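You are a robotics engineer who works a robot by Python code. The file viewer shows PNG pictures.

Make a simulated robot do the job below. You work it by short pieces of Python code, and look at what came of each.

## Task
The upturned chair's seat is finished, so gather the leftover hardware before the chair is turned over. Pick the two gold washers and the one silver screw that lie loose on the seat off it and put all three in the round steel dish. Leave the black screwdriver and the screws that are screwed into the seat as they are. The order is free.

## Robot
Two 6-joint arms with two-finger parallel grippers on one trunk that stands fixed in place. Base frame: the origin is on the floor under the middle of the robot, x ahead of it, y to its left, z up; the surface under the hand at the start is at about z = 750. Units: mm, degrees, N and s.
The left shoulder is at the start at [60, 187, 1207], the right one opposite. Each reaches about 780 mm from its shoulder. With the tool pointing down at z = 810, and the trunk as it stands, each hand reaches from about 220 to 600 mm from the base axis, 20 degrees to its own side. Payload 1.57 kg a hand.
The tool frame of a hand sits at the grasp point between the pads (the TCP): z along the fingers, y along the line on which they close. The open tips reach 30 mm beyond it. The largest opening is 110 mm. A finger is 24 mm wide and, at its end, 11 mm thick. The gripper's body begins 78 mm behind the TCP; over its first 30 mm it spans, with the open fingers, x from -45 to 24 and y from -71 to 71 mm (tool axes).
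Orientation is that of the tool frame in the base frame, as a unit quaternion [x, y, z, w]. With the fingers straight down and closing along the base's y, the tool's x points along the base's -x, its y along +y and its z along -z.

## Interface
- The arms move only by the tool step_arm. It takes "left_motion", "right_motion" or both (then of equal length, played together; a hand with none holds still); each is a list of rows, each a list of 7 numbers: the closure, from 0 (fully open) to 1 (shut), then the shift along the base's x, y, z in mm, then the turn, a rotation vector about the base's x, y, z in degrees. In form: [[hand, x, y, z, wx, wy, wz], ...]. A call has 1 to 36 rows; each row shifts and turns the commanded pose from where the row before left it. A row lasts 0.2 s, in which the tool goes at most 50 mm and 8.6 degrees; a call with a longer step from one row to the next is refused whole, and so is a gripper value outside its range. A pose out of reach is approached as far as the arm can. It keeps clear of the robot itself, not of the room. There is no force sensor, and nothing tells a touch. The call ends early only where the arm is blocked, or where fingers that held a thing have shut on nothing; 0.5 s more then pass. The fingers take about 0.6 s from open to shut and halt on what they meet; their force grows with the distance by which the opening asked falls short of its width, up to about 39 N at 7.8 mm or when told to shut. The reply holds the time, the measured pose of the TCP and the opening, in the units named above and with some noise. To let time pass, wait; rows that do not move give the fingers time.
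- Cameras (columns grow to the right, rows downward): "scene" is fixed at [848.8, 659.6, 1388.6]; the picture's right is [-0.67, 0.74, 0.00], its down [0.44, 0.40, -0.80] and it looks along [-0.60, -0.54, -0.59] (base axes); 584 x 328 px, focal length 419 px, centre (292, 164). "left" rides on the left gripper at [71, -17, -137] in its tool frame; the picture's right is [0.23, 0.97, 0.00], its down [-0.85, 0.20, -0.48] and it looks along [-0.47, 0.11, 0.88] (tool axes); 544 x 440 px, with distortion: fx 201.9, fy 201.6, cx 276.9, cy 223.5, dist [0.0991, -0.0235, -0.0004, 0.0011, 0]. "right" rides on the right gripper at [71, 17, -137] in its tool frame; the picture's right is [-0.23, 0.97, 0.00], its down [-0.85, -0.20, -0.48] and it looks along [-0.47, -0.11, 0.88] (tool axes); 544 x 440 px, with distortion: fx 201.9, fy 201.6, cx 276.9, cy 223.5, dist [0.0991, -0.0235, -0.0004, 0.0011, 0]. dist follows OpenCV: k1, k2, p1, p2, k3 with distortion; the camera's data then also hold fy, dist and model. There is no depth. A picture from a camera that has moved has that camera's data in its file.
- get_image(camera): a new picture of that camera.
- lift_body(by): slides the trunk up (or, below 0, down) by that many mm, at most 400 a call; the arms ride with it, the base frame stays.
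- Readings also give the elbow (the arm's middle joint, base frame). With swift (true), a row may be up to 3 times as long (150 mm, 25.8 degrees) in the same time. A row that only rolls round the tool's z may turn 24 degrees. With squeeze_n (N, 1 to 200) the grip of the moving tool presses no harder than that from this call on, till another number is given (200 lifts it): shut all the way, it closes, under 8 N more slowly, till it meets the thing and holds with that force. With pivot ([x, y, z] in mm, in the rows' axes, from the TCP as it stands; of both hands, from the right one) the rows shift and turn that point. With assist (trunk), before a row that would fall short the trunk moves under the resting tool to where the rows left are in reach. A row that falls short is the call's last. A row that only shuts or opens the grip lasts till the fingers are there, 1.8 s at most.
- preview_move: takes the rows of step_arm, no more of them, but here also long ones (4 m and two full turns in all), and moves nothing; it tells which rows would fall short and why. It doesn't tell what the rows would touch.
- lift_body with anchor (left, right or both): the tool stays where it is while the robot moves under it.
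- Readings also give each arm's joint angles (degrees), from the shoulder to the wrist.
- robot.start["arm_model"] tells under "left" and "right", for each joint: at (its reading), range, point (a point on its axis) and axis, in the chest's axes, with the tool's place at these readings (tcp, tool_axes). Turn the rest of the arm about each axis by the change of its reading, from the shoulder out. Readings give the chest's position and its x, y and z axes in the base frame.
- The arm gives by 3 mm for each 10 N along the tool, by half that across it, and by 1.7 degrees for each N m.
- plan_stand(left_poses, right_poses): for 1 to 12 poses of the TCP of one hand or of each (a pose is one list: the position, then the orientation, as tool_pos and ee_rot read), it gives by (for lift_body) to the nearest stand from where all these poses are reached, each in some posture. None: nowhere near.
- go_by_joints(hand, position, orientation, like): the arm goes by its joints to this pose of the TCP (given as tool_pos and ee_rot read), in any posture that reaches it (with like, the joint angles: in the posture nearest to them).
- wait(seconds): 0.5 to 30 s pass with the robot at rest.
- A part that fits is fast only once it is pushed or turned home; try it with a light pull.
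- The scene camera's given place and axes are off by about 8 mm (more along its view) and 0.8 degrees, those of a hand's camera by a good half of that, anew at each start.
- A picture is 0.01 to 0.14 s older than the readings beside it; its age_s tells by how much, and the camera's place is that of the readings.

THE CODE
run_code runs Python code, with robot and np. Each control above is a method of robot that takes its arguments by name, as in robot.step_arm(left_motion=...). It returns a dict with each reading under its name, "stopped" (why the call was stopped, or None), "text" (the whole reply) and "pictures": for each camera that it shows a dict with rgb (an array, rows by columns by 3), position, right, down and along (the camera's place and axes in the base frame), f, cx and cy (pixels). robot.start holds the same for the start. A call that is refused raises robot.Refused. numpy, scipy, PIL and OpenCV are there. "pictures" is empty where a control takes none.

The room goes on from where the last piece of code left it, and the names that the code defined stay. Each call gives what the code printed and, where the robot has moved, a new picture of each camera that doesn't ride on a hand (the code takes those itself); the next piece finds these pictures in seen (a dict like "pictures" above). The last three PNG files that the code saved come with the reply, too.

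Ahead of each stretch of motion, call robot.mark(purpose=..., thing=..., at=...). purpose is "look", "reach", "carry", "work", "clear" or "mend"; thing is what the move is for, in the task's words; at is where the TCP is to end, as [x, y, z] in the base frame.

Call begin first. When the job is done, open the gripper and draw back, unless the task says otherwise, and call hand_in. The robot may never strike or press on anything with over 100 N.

Request:
begin()

```text
The code runs in /workdir/runs/start0.
time_s: 0.0
left_tool_pos: [289.9, 320.0, 1028.8]
left_ee_rot: [0.001, 1.0, -0.001, -0.001]
left_width: 110.0
left_joint angles: [29.8, 15.4, 0.0, 134.2, 0.0, 30.4, -29.8]
left_elbow: [154.9, 240.8, 1472.4]
right_tool_pos: [405.7, 35.6, 1045.3]
right_ee_rot: [0.0, 1.0, 0.0, -0.001]
right_width: 109.7
right_joint angles: [-32.8, 35.4, 0.0, 93.1, 0.0, 51.5, 32.8]
right_elbow: [221.3, -83.3, 1416.7]
trunk travel left (down, up): [-735.0, 255.0]
chest position: [0.7, 0.7, 1206.0]
chest axes: [[1.0, 0.0, -0.0009], [0.0, 1.0, -0.001], [0.0009, 0.001, 1.0]]
at 0 s; pictures: scene
```

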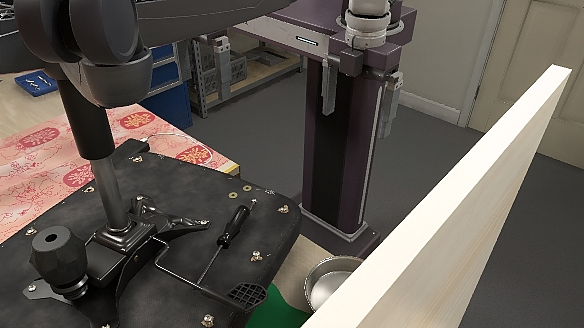

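```python
from PIL import Image
import cv2
print(robot.start.keys())
print(robot.start['arm_model'])
P={}
for c in ['scene','left','right']:
    r=robot.get_image(camera=c)
    p=r['pictures'][c]; P[c]=p
    print(c,{k:v for k,v in p.items() if k!='rgb'})
    im=Image.fromarray(p['rgb']); im=im.resize((im.width*3 if c=='scene' else im.width*2,im.height*3 if c=='scene' else im.height*2),Image.LANCZOS); im.save(c+'.png')
print(r['text'])
```

```text
dict_keys(['stopped', 'text', 'time_s', 'left_tool_pos', 'left_ee_rot', 'left_width', 'left_joint angles', 'left_elbow', 'right_tool_pos', 'right_ee_rot', 'right_width', 'right_joint angles', 'right_elbow', 'trunk travel left (down, up)', 'chest position', 'chest axes', 'pictures', 'arm_model'])
{'left': {'at': [29.83, 15.41, 0.0, 134.18, -0.02, 30.41, -29.81], 'range': [[-129.0, 129.0], [-18.0, 155.0], [0.0, 0.0], [2.0, 147.0], [-164.0, 164.0], [-55.0, 115.0], [-172.0, 172.0]], 'point': [[59.0, 186.2, -99.4], [58.9, 186.1, 0.6], [78.6, 197.4, 83.2], [152.4, 239.6, 267.3], [212.8, 274.2, 214.9], [288.0, 317.4, 67.7], [288.0, 317.5, -2.3]], 'axis': [[-0.0009, -0.001, 1.0], [-0.4974, 0.8675, 0.0004], [0.0, 0.0, 0.0], [-0.4974, 0.8675, 0.0004], [-0.44, -0.2527, 0.8617], [-0.497, 0.8677, 0.0007], [-0.0009, -0.0013, 1.0]], 'slides': [False, False, False, False, False, False, False], 'tcp': [288.2, 317.7, -175.3], 'tool_axes': [[-1.0, 0.0, -0.0009], [0.0, 1.0, 0.0013], [0.0009, 0.0013, -1.0]]}, 'right': {'at': [-32.83, 35.36, 0.0, 93.14, 0.0, 51.51, 32.84], 'range': [[-129.0, 129.0], [-18.0, 155.0], [0.0, 0.0], [2.0, 147.0], [-164.0, 164.0], [-55.0, 115.0], [-172.0, 172.0]], 'point': [[59.0, -188.5, -99.8], [58.9, -188.6, 0.2], [100.5, -161.8, 70.2], [220.5, -84.4, 214.1], [290.8, -39.0, 190.3], [403.3, 33.6, 84.1], [403.4, 33.7, 14.1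]], 'axis': [[0.0009, 0.001, -1.0], [-0.5422, 0.8403, 0.0004], [0.0, 0.0, 0.0], [-0.5422, 0.8403, 0.0004], [0.6582, 0.425, -0.6214], [-0.5422, 0.8402, 0.0003], [0.0009, 0.001, -1.0]], 'slides': [False, False, False, False, False, False, False], 'tcp': [403.6, 33.8, -158.9], 'tool_axes': [[-1.0, 0.0, -0.0009], [0.0, 1.0, 0.001], [0.0009, 0.001, -1.0]]}}
scene {'position': array([ 848.8,  659.6, 1388.6]), 'right': array([-0.6711,  0.7413,  0.    ]), 'down': array([ 0.4407,  0.3989, -0.8042]), 'along': array([-0.5962, -0.5397, -0.5944]), 'f': 419.4, 'cx': 292.0, 'cy': 164.0, 'age_s': 0.102}
left {'position': array([ 220.4,  305.2, 1167.2]), 'right': array([-2.270e-01,  9.738e-01, -2.000e-04]), 'down': array([0.8558, 0.1996, 0.4774]), 'along': array([ 0.4649,  0.1082, -0.8787]), 'f': 201.9, 'cx': 276.9, 'cy': 223.5, 'fy': 201.6, 'dist': array([ 0.0991, -0.0235, -0.0004,  0.0011,  0.    ]), 'model': 'radial', 'age_s': 0.039}
right {'position': array([ 336. ,   52.4, 1183. ]), 'right': array([ 0.2267,  0.9739, -0.0016]), 'down': array([ 0.8554, -0.1984,  0.4784]), 'along': array([ 0.4657, -0.1098, -0.8781]), 'f': 201.9, 'cx': 276.9, 'cy': 223.5, 'fy': 201.6, 'dist': array([ 0.0991, -0.0235, -0.0004,  0.0011,  0.    ]), 'model': 'radial', 'age_s': 0.047}
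taken
at 0 s; pictures: scene.png, left.png, right.png
```

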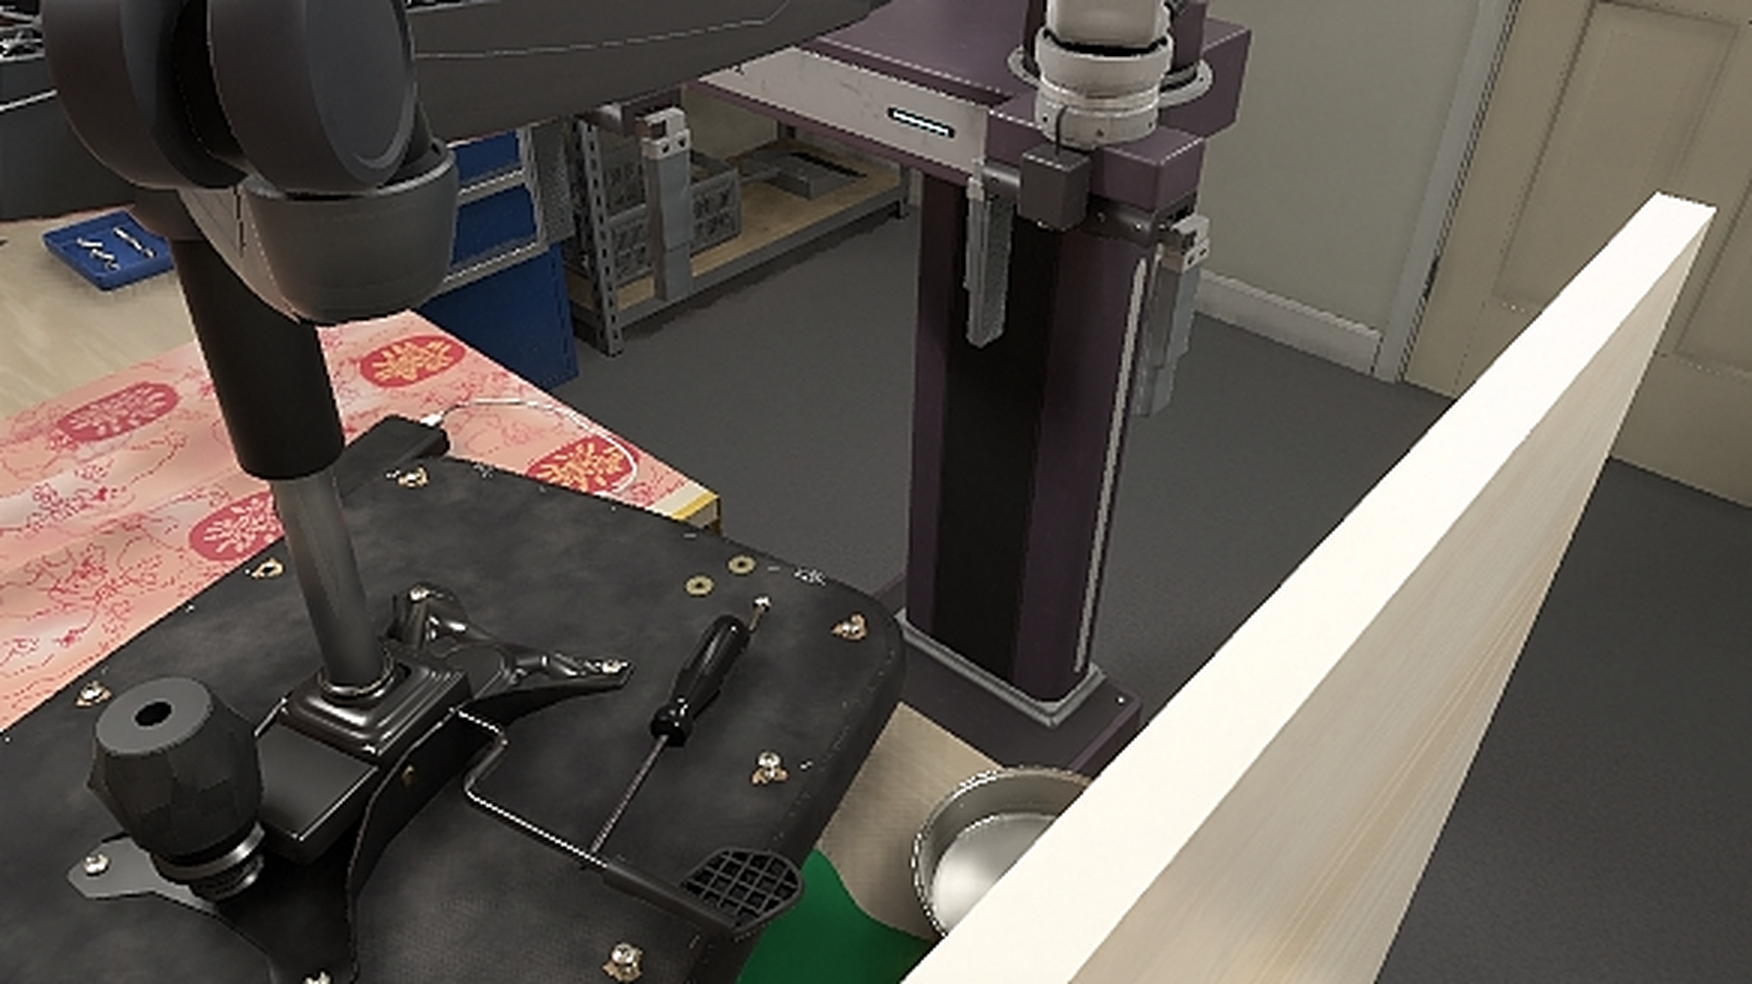

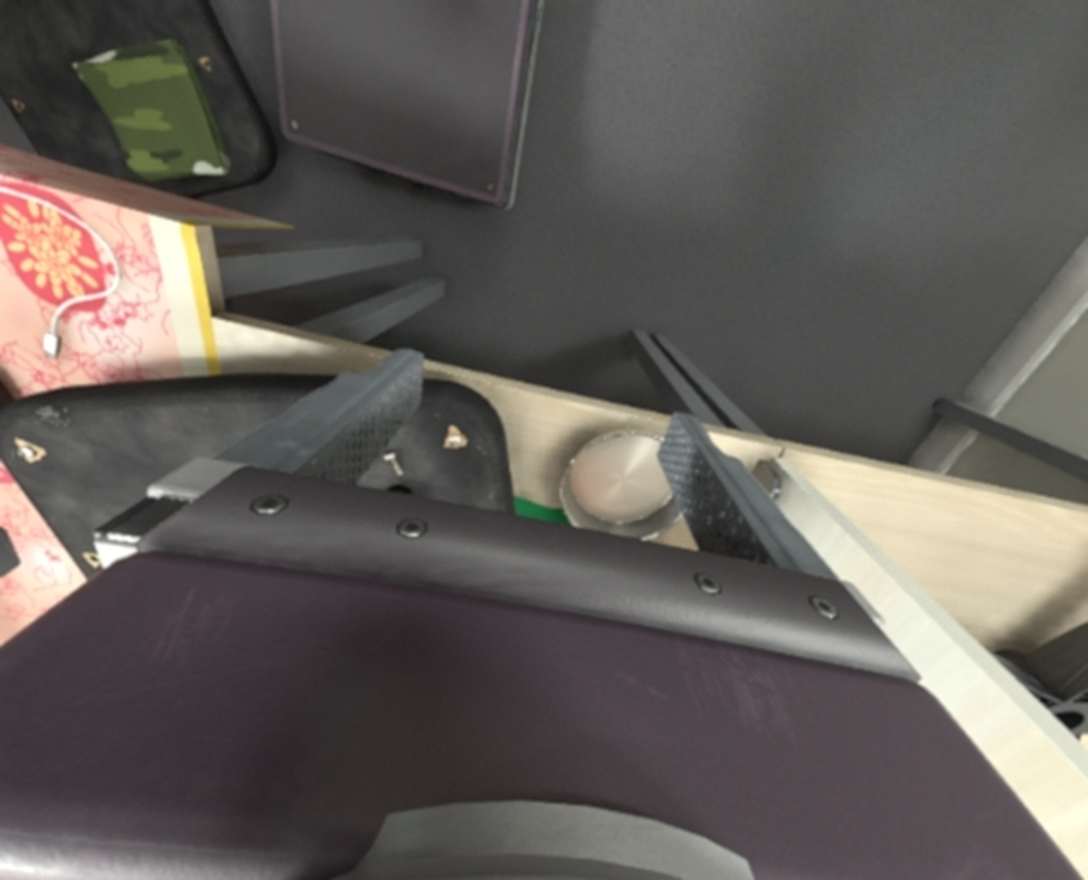

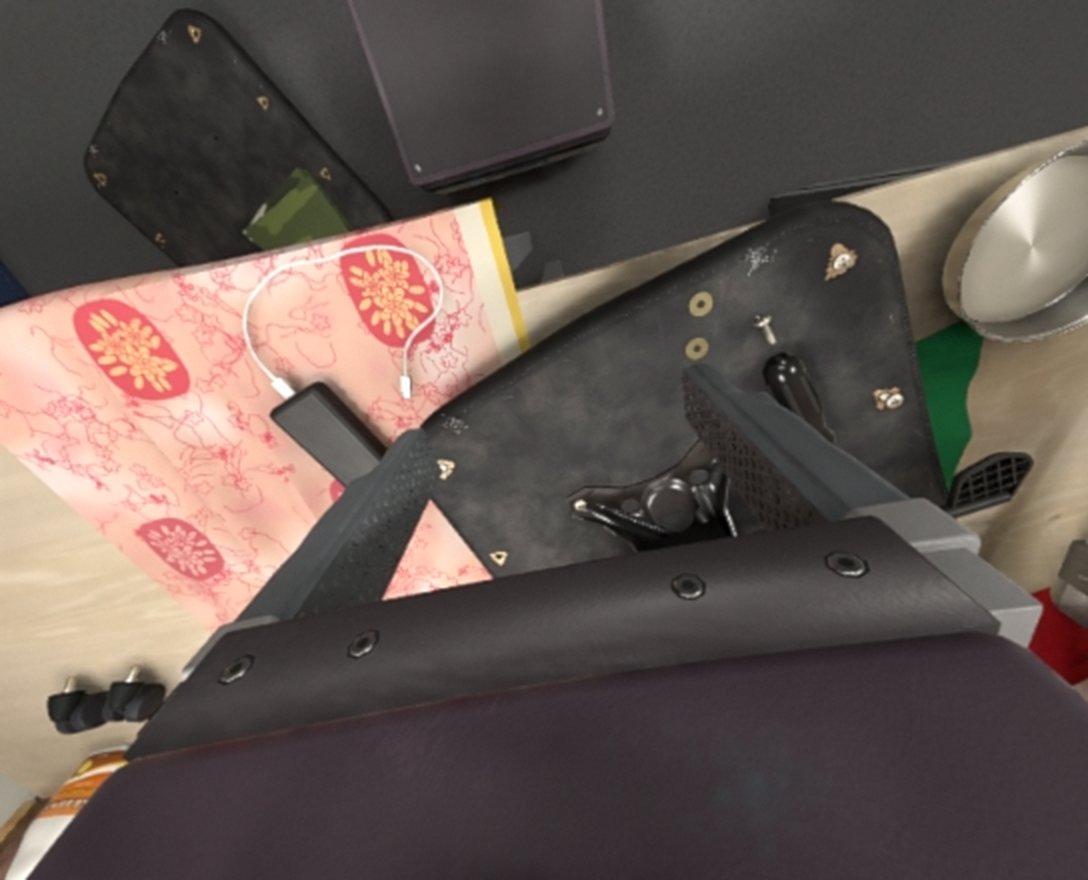

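```python
def ray(p,u,v):
    if 'dist' in p:
        K=np.array([[p['f'],0,p['cx']],[0,p['fy'],p['cy']],[0,0,1]])
        xy=cv2.undistortPointsIter(np.array([[[u,v]]],float),K,np.array(p['dist']),None,None,(3,100,1e-9))[0,0]
    else:
        xy=[(u-p['cx'])/p['f'],(v-p['cy'])/p['f']]
    d=p['right']*xy[0]+p['down']*xy[1]+p['along']
    return np.array(p['position']),d/np.linalg.norm(d)
def proj(p,X):
    d=np.array(X,float)-p['position']; c=np.array([d@p['right'],d@p['down'],d@p['along']])
    if 'dist' in p:
        K=np.array([[p['f'],0,p['cx']],[0,p['fy'],p['cy']],[0,0,1]])
        return cv2.projectPoints(c[None],np.zeros(3),np.zeros(3),K,np.array(p['dist']))[0][0,0]
    return np.array([p['cx']+p['f']*c[0]/c[2],p['cy']+p['f']*c[1]/c[2]])
def atz(p,u,v,z):
    o,d=ray(p,u,v); return o+d*(z-o[2])/d[2]
def tri(obs):
    A=np.zeros((3,3));b=np.zeros(3);rs=[]
    for p,u,v in obs:
        o,d=ray(p,u,v);M=np.eye(3)-np.outer(d,d);A+=M;b+=M@o;rs.append((o,M))
    X=np.linalg.solve(A,b)
    return X.round(1),[round(float(np.linalg.norm(M@(X-o))),1) for o,M in rs]
from PIL import ImageDraw
def crop(p,box,s,name,grid=10,gam=1.0):
    a=p['rgb']
    if gam!=1: a=(255*(a/255.)**gam).astype(np.uint8)
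    im=Image.fromarray(a).crop(box).resize(((box[2]-box[0])*s,(box[3]-box[1])*s),Image.BICUBIC)
    d=ImageDraw.Draw(im)
    if grid:
        for x in range(-(-box[0]//grid)*grid,box[2],grid):
            X=(x-box[0]+.5)*s; d.line([X,0,X,8],fill='cyan'); d.text((X+2,8),str(x),fill='cyan')
        for y in range(-(-box[1]//grid)*grid,box[3],grid):
            Y=(y-box[1]+.5)*s; d.line([0,Y,8,Y],fill='cyan'); d.text((10,Y-5),str(y),fill='cyan')
    im.save(name)
crop(P['scene'],(200,165,310,275),9,'a.png')
crop(P['right'],(330,110,460,225),8,'b.png')
crop(P['left'],(170,180,410,290),6,'c.png')
```

```text
at 0 s; pictures: a.png, b.png, c.png
```

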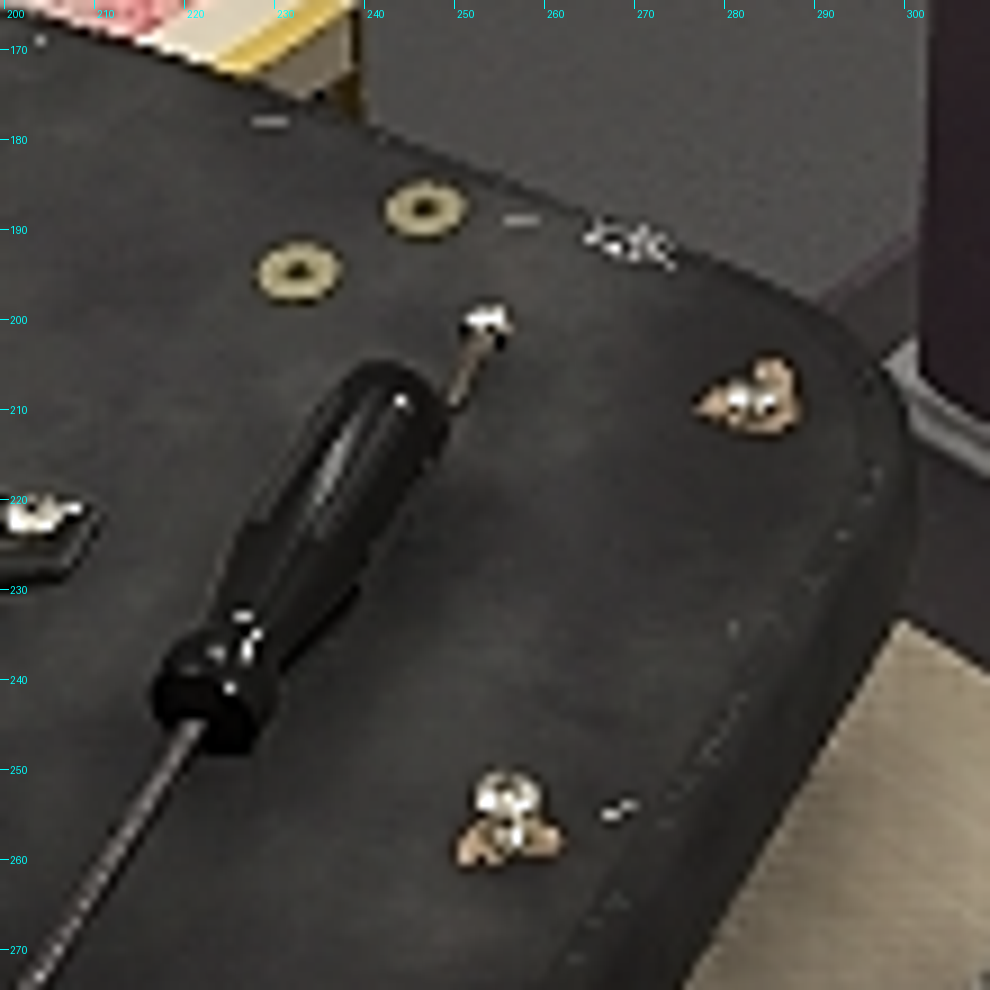

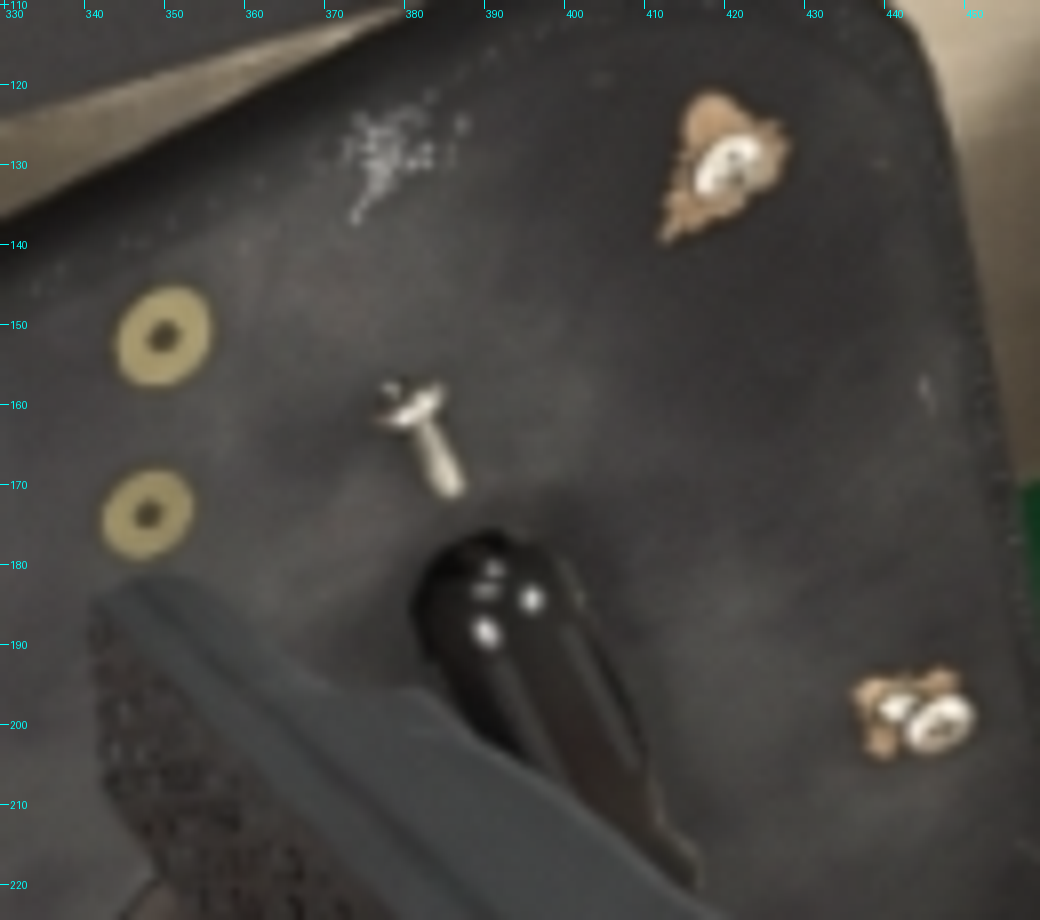

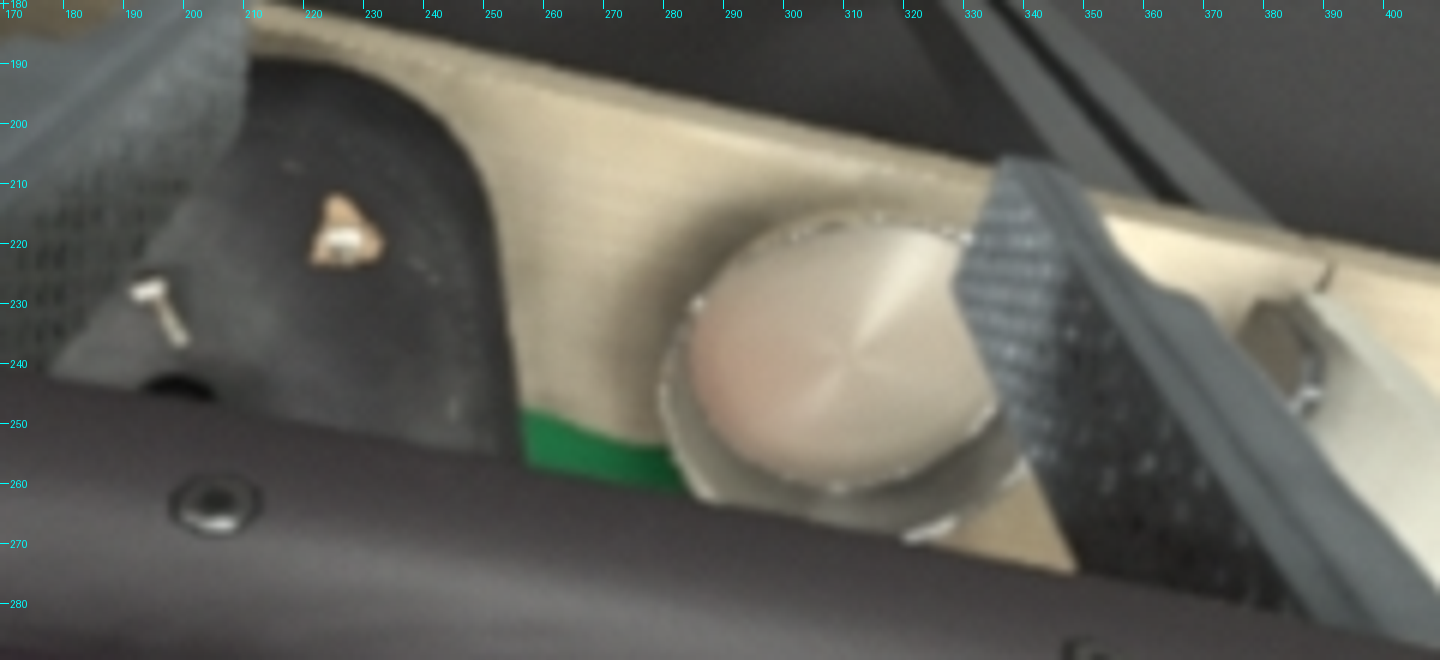

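```python
S,L,R=P['scene'],P['left'],P['right']
print('w1',tri([(S,246.6,187.6),(R,349.9,151.5)]))
print('w2',tri([(S,232.6,194.6),(R,348,173.7)]))
print('head',tri([(S,253.5,200.7),(R,380.7,160),(L,194,227.7)]))
print('head LR',tri([(R,380.7,160),(L,194,227.7)]))
print('tip',tri([(S,249.6,209.5),(R,386.2,171),(L,199.7,236.7)]))
print('tip LR',tri([(R,386.2,171),(L,199.7,236.7)]))
print('fixed',tri([(S,283,209),(R,420.7,130.3),(L,226.7,219.8)]))
print('fixedLR',tri([(R,420.7,130.3),(L,226.7,219.8)]))
print('fixed2',tri([(S,256,253),(R,447,200)]))
print('dish',tri([(R,516.5,123),(L,311,239)]))
print('handle end',tri([(S,243,210),(R,390,184)]))
for z in (750,790):
  print([atz(L,u,v,z).round() for u,v in [(280,245),(324,268),(315,215.5),(286,230),(340,258)]])
  print([atz(R,u/2,v/2,z).round() for u,v in [(945,280),(1020,340),(1080,147),(1000,195)]])
  print([atz(S,u/3,v/3,z).round() for u,v in [(914,860),(1020,768),(960,785),(1085,777),(940,930)]])
print('board corner base',atz(L,389,229,750))
for z in (1000,1050,1100,1150,1200,1250):
    print(z,[atz(S,u/3,v/3,z).round() for u,v in [(1660,193),(1716,209),(905,982),(1070,982)]])
print('col',[atz(S,u/3,v/3,870).round() for u,v in [(358,680)]])
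```

```text
w1 (array([419.3, 149.7, 840.7]), [3.0, 3.0])
w2 (array([453.7, 145.3, 841. ]), [2.6, 2.6])
head (array([440.5, 195.4, 842.2]), [5.7, 1.8, 5.5])
head LR (array([441.4, 198.4, 836.5]), [2.1, 2.1])
tip (array([461. , 205.6, 839.1]), [5.5, 2.3, 5.9])
tip LR (array([462.5, 208.6, 832.9]), [2.8, 2.8])
fixed (array([413.3, 250.7, 837.3]), [6.7, 2.4, 5.5])
fixedLR (array([412.6, 254.6, 833.4]), [2.0, 2.0])
fixed2 (array([534.4, 296.3, 850.9]), [2.1, 2.1])
dish (array([456.2, 442.7, 767.3]), [1.9, 1.9])
handle end (array([481.1, 205.6, 855.5]), [1.4, 1.4])
[array([499., 378., 750.]), array([543., 508., 750.]), array([401., 437., 750.]), array([453., 382., 750.]), array([502., 536., 750.])]
[array([475., 395., 750.]), array([552., 475., 750.]), array([393., 474., 750.]), array([413., 423., 750.])]
[array([473., 351., 750.]), array([371., 355., 750.]), array([409., 335., 750.]), array([349., 391., 750.]), array([500., 394., 750.])]
[array([472., 371., 790.]), array([512., 489., 790.]), array([384., 424., 790.]), array([431., 374., 790.]), array([475., 514., 790.])]
[array([462., 364., 790.]), array([532., 436., 790.]), array([388., 435., 790.]), array([406., 389., 790.])]
[array([497., 371., 790.]), array([401., 374., 790.]), array([437., 355., 790.]), array([380., 408., 790.]), array([522., 411., 790.])]
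board corner base [396.31318113 613.06648435 750.        ]
1000 [array([-230.,  493., 1000.]), array([-226.,  533., 1000.]), array([ 660.,  502., 1000.]), array([ 623.,  544., 1000.])]
1050 [array([ -91.,  515., 1050.]), array([ -87.,  549., 1050.]), array([ 685.,  523., 1050.]), array([ 652.,  559., 1050.])]
1100 [array([  48.,  536., 1100.]), array([  51.,  566., 1100.]), array([ 709.,  543., 1100.]), array([ 681.,  574., 1100.])]
1150 [array([ 187.,  557., 1150.]), array([ 189.,  582., 1150.]), array([ 733.,  563., 1150.]), array([ 710.,  589., 1150.])]
1200 [array([ 325.,  579., 1200.]), array([ 327.,  598., 1200.]), array([ 757.,  583., 1200.]), array([ 739.,  603., 1200.])]
1250 [array([ 464.,  600., 1250.]), array([ 466.,  615., 1250.]), array([ 782.,  604., 1250.]), array([ 768.,  618., 1250.])]
col [array([664.,  90., 870.])]
at 0 s; pictures: none, as the robot has not moved
```

```python
for z in (870,885,900): print(z,atz(S,358/3,680/3,z).round())
C=atz(S,358/3,680/3,890)
def near_axis(u,v):
    o,d=ray(S,u/3,v/3); t=((C-o)[:2]@d[:2])/(d[:2]@d[:2]); X=o+t*d; return X.round(), np.linalg.norm((X-C)[:2]).round()
for uv in [(295,465),(240,240),(215,190)]: print(uv,near_axis(*uv))
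def at_r(u,v,r):
    o,d=ray(S,u/3,v/3); a=d[:2]@d[:2]; b=2*(o-C)[:2]@d[:2]; c=(o-C)[:2]@(o-C)[:2]-r*r
    D=b*b-4*a*c
    if D<0: return None
    out=[]
    for t in ((-b-D**.5)/2/a,(-b+D**.5)/2/a):
        X=o+t*d; out.append((X.round().tolist(),round(np.degrees(np.arctan2(*(X-C)[1::-1])))))
    return out
for r in (260,300,330):
    print(r,'socket',at_r(350,290,r),at_r(345,170,r))
for uv in [(450,138),(600,105),(700,75),(800,40),(880,5)]:
    print(uv,[ (atz(S,uv[0]/3,uv[1]/3,z).round().tolist()) for z in (1150,1180,1210,1240)])
crop(S,(0,0,320,170),5,'a.png',20,0.6)
print(robot.plan_stand(left_poses=[[420,150,868,0,1,0,0],[456,443,810,0,1,0,0],[454,145,868,0,1,0,0]]))
print(robot.preview_move(left_motion=[[0.6,110,-140,-90,0,0,0],[0.6,20,-30,-30,0,0,0],[0.6,0,0,-40,0,0,0]])['text'])
```

```text
870 [664.  90. 870.]
885 [670. 106. 885.]
900 [675. 123. 900.]
(295, 465) (array([ 667.,  113., 1034.]), np.float64(4.0))
(240, 240) (array([ 660.,  116., 1152.]), np.float64(12.0))
(215, 190) (array([ 663.,  115., 1175.]), np.float64(9.0))
260 socket [([725.0, 366.0, 1239.0], 78), ([526.0, -104.0, 1000.0], -124)] [([718.0, 367.0, 1270.0], 80), ([513.0, -94.0, 1082.0], -128)]
300 socket [([741.0, 404.0, 1258.0], 77), ([510.0, -141.0, 981.0], -123)] [([735.0, 405.0, 1285.0], 78), ([496.0, -132.0, 1067.0], -126)]
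330 socket [([752.0, 432.0, 1272.0], 76), ([498.0, -169.0, 967.0], -122)] [([748.0, 433.0, 1296.0], 77), ([483.0, -160.0, 1055.0], -125)]
(450, 138) [[529.0, 74.0, 1150.0], [569.0, 148.0, 1180.0], [610.0, 222.0, 1210.0], [650.0, 295.0, 1240.0]]
(600, 105) [[447.0, 92.0, 1150.0], [497.0, 164.0, 1180.0], [548.0, 235.0, 1210.0], [599.0, 306.0, 1240.0]]
(700, 75) [[377.0, 95.0, 1150.0], [436.0, 166.0, 1180.0], [496.0, 237.0, 1210.0], [555.0, 308.0, 1240.0]]
(800, 40) [[291.0, 91.0, 1150.0], [361.0, 163.0, 1180.0], [431.0, 234.0, 1210.0], [502.0, 306.0, 1240.0]]
(880, 5) [[201.0, 77.0, 1150.0], [282.0, 150.0, 1180.0], [364.0, 223.0, 1210.0], [445.0, 297.0, 1240.0]]
{'stopped': None, 'text': 'by: -100.0', 'by': -100.0, 'pictures': {}}
every row is in reach
at 0 s; pictures: scene, a.png
```

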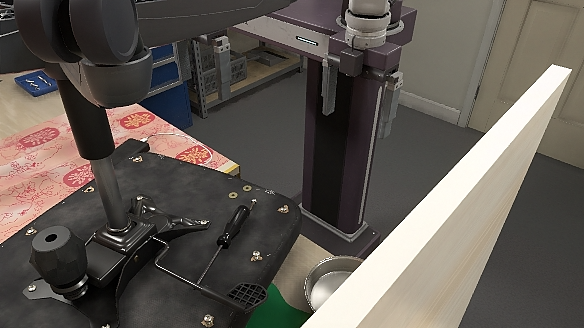

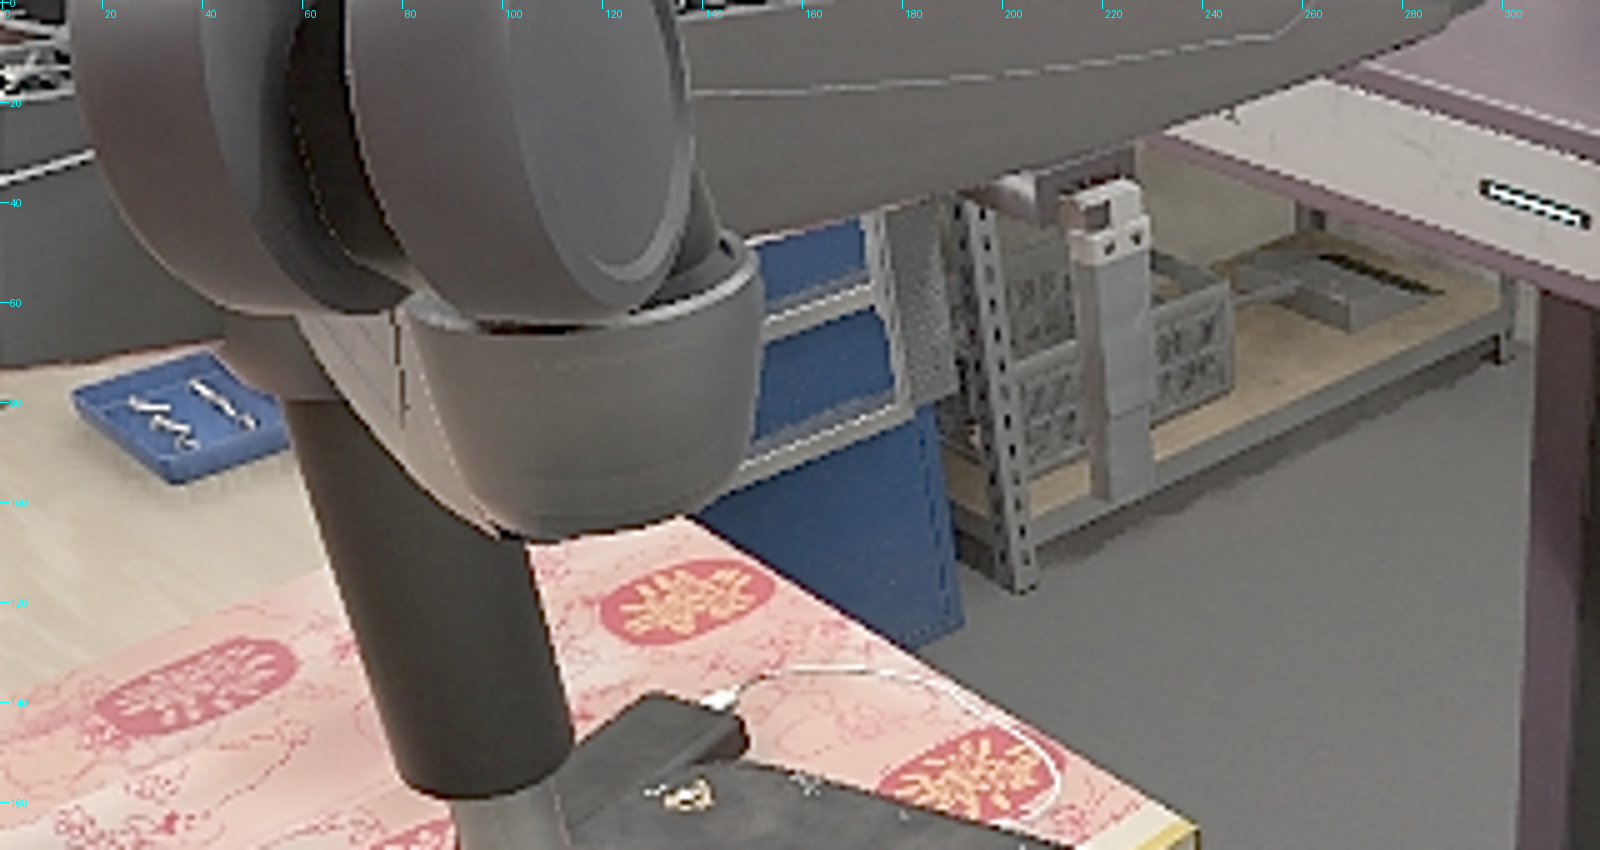

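```python
from scipy.spatial.transform import Rotation as Rot
def armpts(tcp,dz,sh=(60,187,1207)):
    sh=np.array(sh,float)+[0,0,dz]; w=np.array(tcp,float)+[0,0,243]
    h=np.linalg.norm((w-sh)[:2]); e=(w-sh)[:2]/h; d=np.linalg.norm(w-sh)
    a=np.arctan2(w[2]-sh[2],h)+np.arccos(np.clip((287.6**2+d*d-253.5**2)/(2*287.6*d),-1,1))
    el=sh+287.6*np.array([e[0]*np.cos(a),e[1]*np.cos(a),np.sin(a)])
    return sh,el,w
def clear(tcp,dz,sh=(60,187,1207)):
    sh,el,w=armpts(tcp,dz,sh)
    pts=np.vstack([np.linspace(sh,el,20),np.linspace(el,w,30),np.linspace(w,np.array(tcp)+[0,0,78],10)])
    best=1e9
    for ang in (77,149,221):
        u=np.array([np.cos(np.radians(ang)),np.sin(np.radians(ang)),0])
        for r in np.linspace(0,315,22):
            c=np.array([667,113,1170+r*0.2+25])+u*r
            best=min(best,np.linalg.norm(pts-c,axis=1).min()-25)
        c=np.array([667,113,1315])+u*305
        best=min(best,np.linalg.norm(pts-c,axis=1).min()-55)
    return round(best)
T=[(290,320,1029),(290,320,910),(350,250,910),(400,160,915),(419,150,868),(454,145,868),(454,145,900),(445,200,868),(445,200,900),(420,268,905),(380,268,905),(350,280,905),(400,350,905),(440,430,880),(456,443,800)]
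for dz in (0,-100,-150,-200,-250,-300): print(dz,[clear(t,dz) for t in T])
print([clear(t,0,(60,-187,1207)) for t in np.linspace((405,35,1045),(260,-30,1045),6)])
print('pink corner',tri([(S,719/3,494/3),(R,491/2,199/2),(L,211/2,225/2)]))
print('table edge',[atz(L,u/2,v/2,750).round() for u,v in [(300,333),(600,398),(900,466)]])
print('chest',[atz(S,985/3,175/3,z).round() for z in (1000,1030,1060)])
crop(S,(300,0,420,150),7,'a.png',20,0.7)
crop(L,(140,150,420,300),5,'b.png',20,0.7)
```

```text
0 [78, 92, 51, 75, 79, 77, 74, 44, 40, 15, 35, 49, 43, 73, 99]
-100 [78, 123, 80, 98, 104, 99, 93, 75, 65, 40, 60, 77, 62, 91, 111]
-150 [78, 130, 88, 105, 122, 113, 97, 88, 74, 54, 71, 87, 72, 101, 125]
-200 [78, 131, 92, 105, 132, 120, 97, 101, 80, 66, 80, 93, 83, 115, 143]
-250 [78, 131, 93, 105, 135, 122, 97, 109, 80, 75, 85, 95, 93, 132, 166]
-300 [78, 131, 93, 105, 135, 122, 97, 109, 80, 78, 86, 95, 101, 150, 190]
[65, 71, 79, 92, 111, 133]
pink corner (array([304.1,   1.4, 748.7]), [14.2, 3.2, 15.6])
table edge [array([373.,  83., 750.]), array([370., 392., 750.]), array([376., 746., 750.])]
chest [array([  90.,   88., 1000.]), array([ 148.,  132., 1030.]), array([ 207.,  177., 1060.])]
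at 0 s; pictures: a.png, b.png
```

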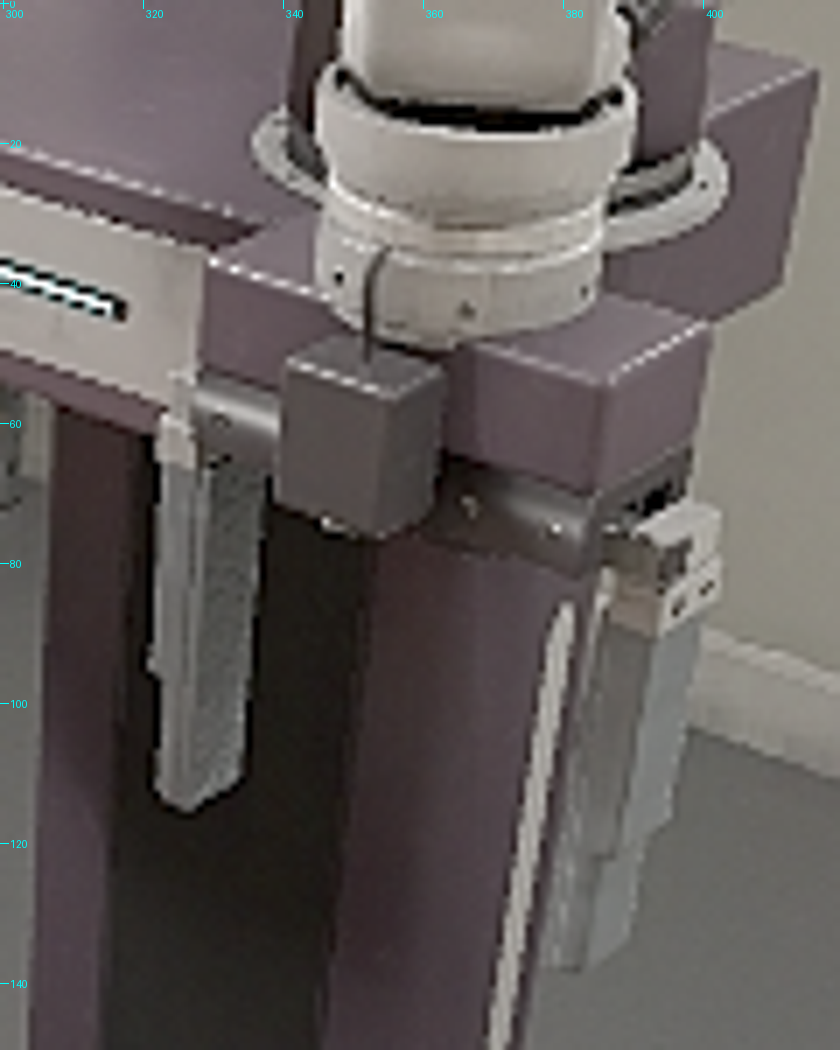

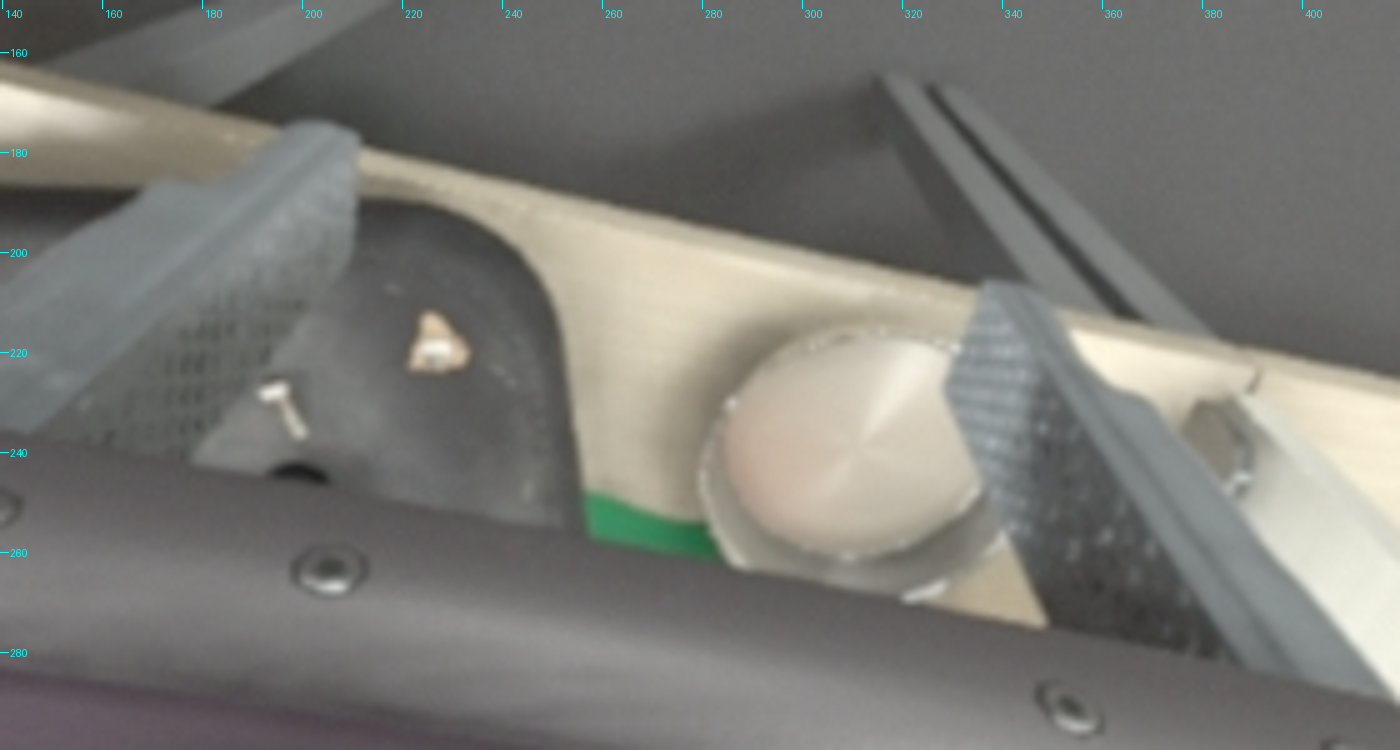

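```python
def smooth_rows(pts,n,g0,g1=None,rot=(0,0,0)):
    """pts: bezier control points (first = present commanded place); eased rows"""
    from math import comb
    pts=np.array(pts,float); k=len(pts)-1
    t=np.linspace(0,1,400); B=sum(comb(k,i)*((1-t)**(k-i)*t**i)[:,None]*pts[i] for i in range(k+1))
    s=np.r_[0,np.cumsum(np.linalg.norm(np.diff(B,axis=0),axis=1))]
    u=np.linspace(0,1,n+1); e=0.25*u+0.75*(1-np.cos(np.pi*u))/2
    Q=np.stack([np.interp(e*s[-1],s,B[:,j]) for j in range(3)],1)
    if g1 is None: g1=g0
    return [[float(g0+(g1-g0)*e[i+1]),*map(float,Q[i+1]-Q[i]),*map(float,np.array(rot)*(e[i+1]-e[i]))] for i in range(n)]
rows=smooth_rows([(405.7,35.6,1045),(300,20,1045),(262,-80,1045)],8,0)
print(robot.preview_move(right_motion=rows)['text'])
robot.mark(purpose='clear',thing='room over the gold washers for the left hand',at=[262,-80,1045])
r=robot.step_arm(right_motion=rows); print(r['text'])
if r['stopped'] is None:
    robot.mark(purpose='reach',thing='first gold washer',at=[419,150,868])
    r=robot.lift_body(by=-220,anchor='left'); print(r['text'])
```

```text
every row is in reach
time_s: 2.8
left_tool_pos: [289.6, 320.0, 1029.2]
left_ee_rot: [0.001, 1.0, -0.002, -0.001]
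left_width: 110.0
left_joint angles: [29.9, 15.5, 0.0, 134.0, 0.0, 30.6, -29.9]
left_elbow: [154.9, 240.8, 1472.4]
right_tool_pos: [262.2, -83.2, 1046.6]
right_ee_rot: [0.0, 1.0, 0.0, -0.001]
right_width: 109.7
right_joint angles: [-27.4, 6.9, 0.0, 141.6, 0.0, 31.6, 27.5]
right_elbow: [119.1, -157.2, 1485.9]
right joints allow a turn about the tool's z of: [140.0, -200.0]
trunk travel left (down, up): [-735.0, 255.0]
chest position: [1.7, 1.1, 1207.6]
chest axes: [[1.0, 0.0, -0.0004], [0.0, 1.0, -0.0007], [0.0004, 0.0007, 1.0]]
time_s: 6.5
left_tool_pos: [289.3, 318.1, 1030.7]
left_ee_rot: [0.001, 1.0, -0.002, 0.0]
left_width: 110.0
left_joint angles: [29.9, -4.6, 0.0, 102.1, 0.0, 82.5, -29.9]
left_elbow: [69.6, 192.8, 1274.2]
right_tool_pos: [263.0, -82.4, 827.6]
right_ee_rot: [0.0, 1.0, 0.0, 0.0]
right_width: 109.7
right_joint angles: [-27.4, 6.7, 0.0, 141.5, -0.1, 31.9, 27.4]
right_elbow: [119.4, -159.5, 1265.3]
trunk travel left (down, up): [-515.0, 475.0]
chest position: [0.2, 0.6, 986.9]
chest axes: [[1.0, 0.0, -0.0002], [0.0, 1.0, -0.0006], [0.0002, 0.0006, 1.0]]
at 6 s; pictures: scene
```

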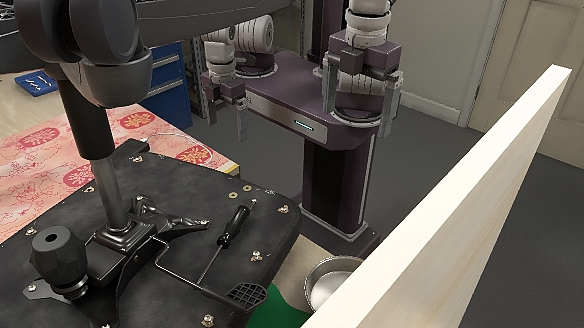

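```python
V=[]
def snap(cam='left',n=3):
    ps=[robot.get_image(camera=cam)['pictures'][cam] for _ in range(n)]
    p=dict(ps[-1]); p['rgb']=np.mean([q['rgb'] for q in ps],0).round().astype(np.uint8)
    for k in ('position','right','down','along'): p[k]=np.mean([q[k] for q in ps],0)
    return p
def show(r):
    print(r['stopped'],r['time_s'],r['left_tool_pos'],r['left_ee_rot'],r['left_width'],r['left_joint angles'],r['left_elbow'],r['chest position'])
def minclear(p0,rows):
    Q=np.array(p0)+np.cumsum(np.array(rows)[:,1:4],0); return [clear(q,-220) for q in Q]
L0=snap(); S0=snap('scene')
p0=np.array(r['left_tool_pos'])
rows=smooth_rows([p0,(300,220,960),(395,160,925)],9,0,0.6)
print(minclear(p0,rows),robot.preview_move(left_motion=rows)['text'])
robot.mark(purpose='reach',thing='first gold washer',at=[419,150,868])
r=robot.step_arm(left_motion=rows); show(r)
L1=snap(); R1=snap('right'); r1=r
crop(L1,(0,0,544,440),2,'a.png',50,0.8)
crop(L1,(200,140,400,280),6,'b.png',10,0.8)
crop(R1,(0,0,544,440),2,'c.png',50,0.8)
```

```text
[76, 74, 73, 72, 79, 90, 97, 100, 101] every row is in reach
None 8.9 [395.5, 159.9, 925.2] [0.0, 1.0, -0.001, 0.0] 43.8 [-4.6, 13.3, 0.0, 104.8, 0.0, 61.9, 4.7] [158.6, 179.8, 1256.8] [0.5, 0.3, 987.0]
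at 9 s; pictures: scene, a.png, b.png, c.png
```

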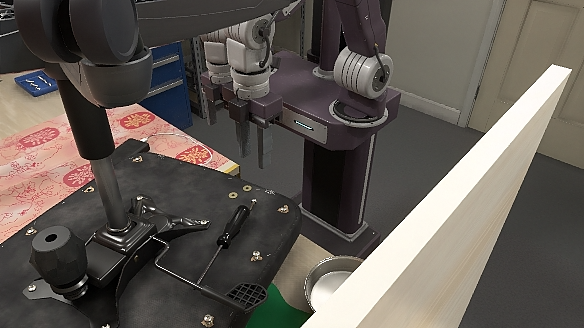

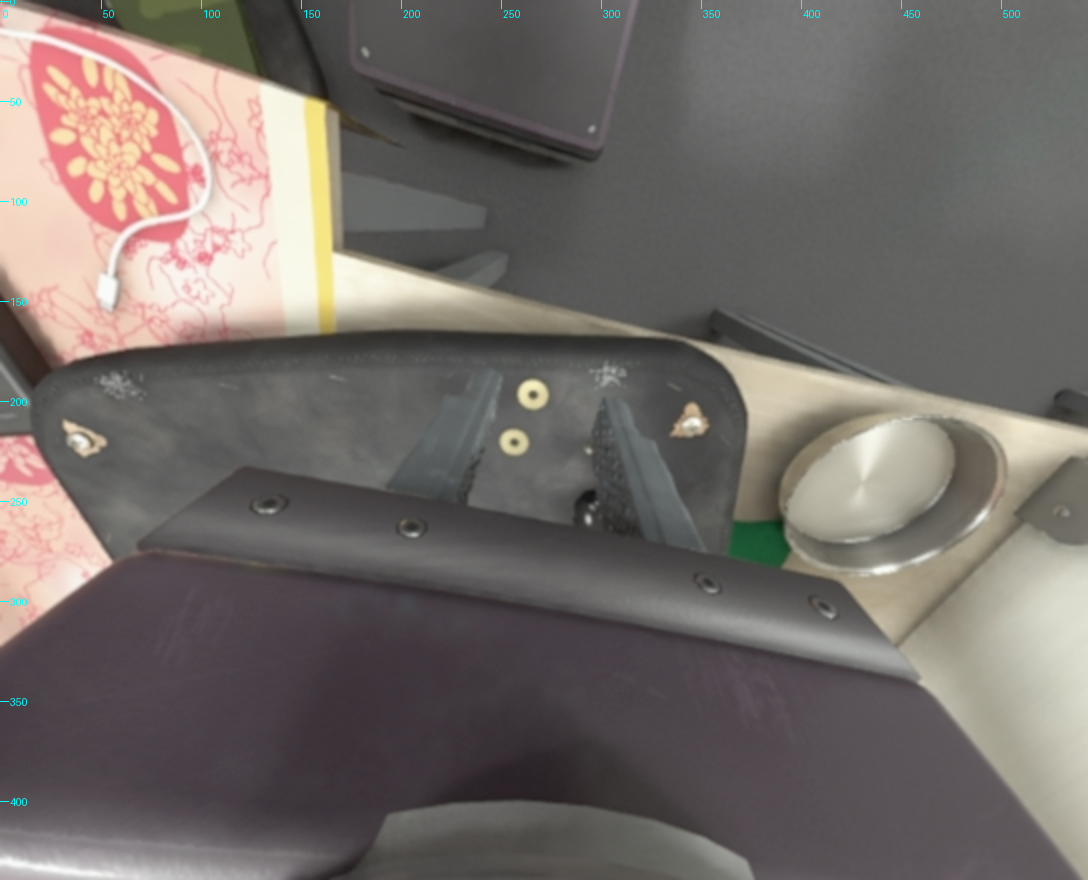

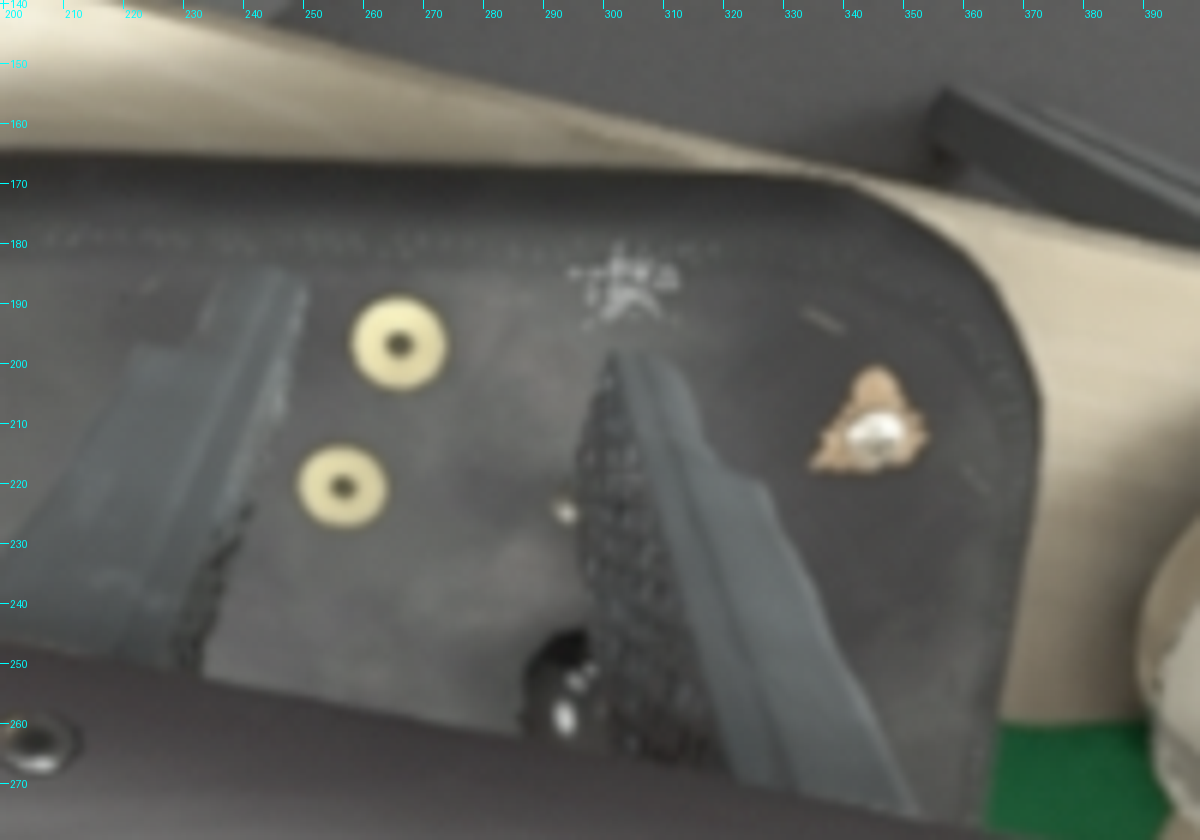

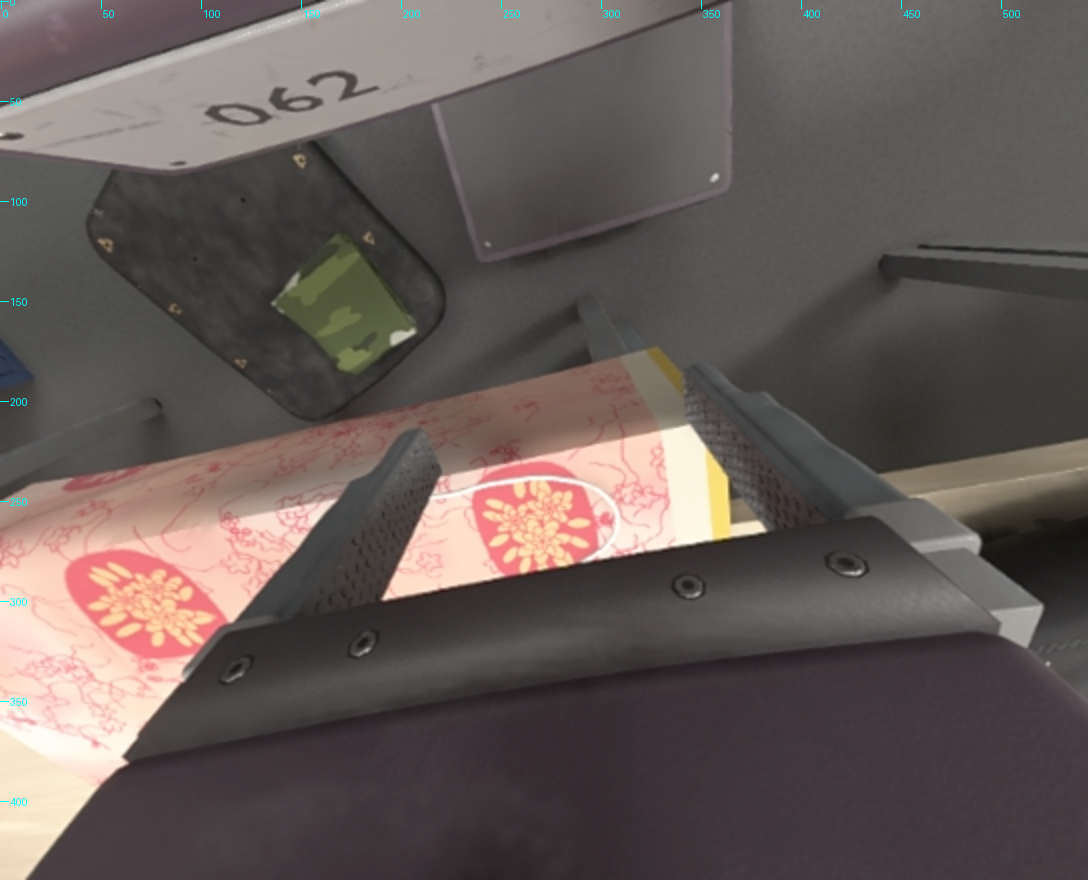

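```python
def toolT(r,h='left'):
    return np.array(r[h+'_tool_pos'],float),Rot.from_quat(r[h+'_ee_rot']).as_matrix()
for p,rr,h,w in [(L,robot.start,'left',110),(L1,r1,'left',43.8),(R,robot.start,'right',109.7)]:
    t,M=toolT(rr,h)
    print(h,w,M.T@(p['position']-t),[proj(p,t+M@[x,y*w/2,30]).round(1).tolist() for y in (-1,1) for x in (12,-12)])
crop(L0,(185,165,365,240),8,'a.png',10,0.7)
crop(L1,(225,175,325,235),14,'b.png',10,0.7)
crop(R1,(185,170,365,255),8,'c.png',10,0.7)
```

```text
left 110 [  69.74661486  -15.21587735 -138.23073751] [[214.2, 176.3], [212.1, 202.4], [338.3, 204.2], [328.8, 226.9]]
left 43.8 [  71.4         -15.27436973 -137.16972563] [[253.3, 188.0], [248.7, 212.7], [302.3, 199.1], [294.9, 222.4]]
right 109.7 [  69.97526032   16.8        -137.56032474] [[213.7, 204.8], [223.3, 227.5], [337.7, 177.2], [339.8, 203.3]]
at 9 s; pictures: a.png, b.png, c.png
```

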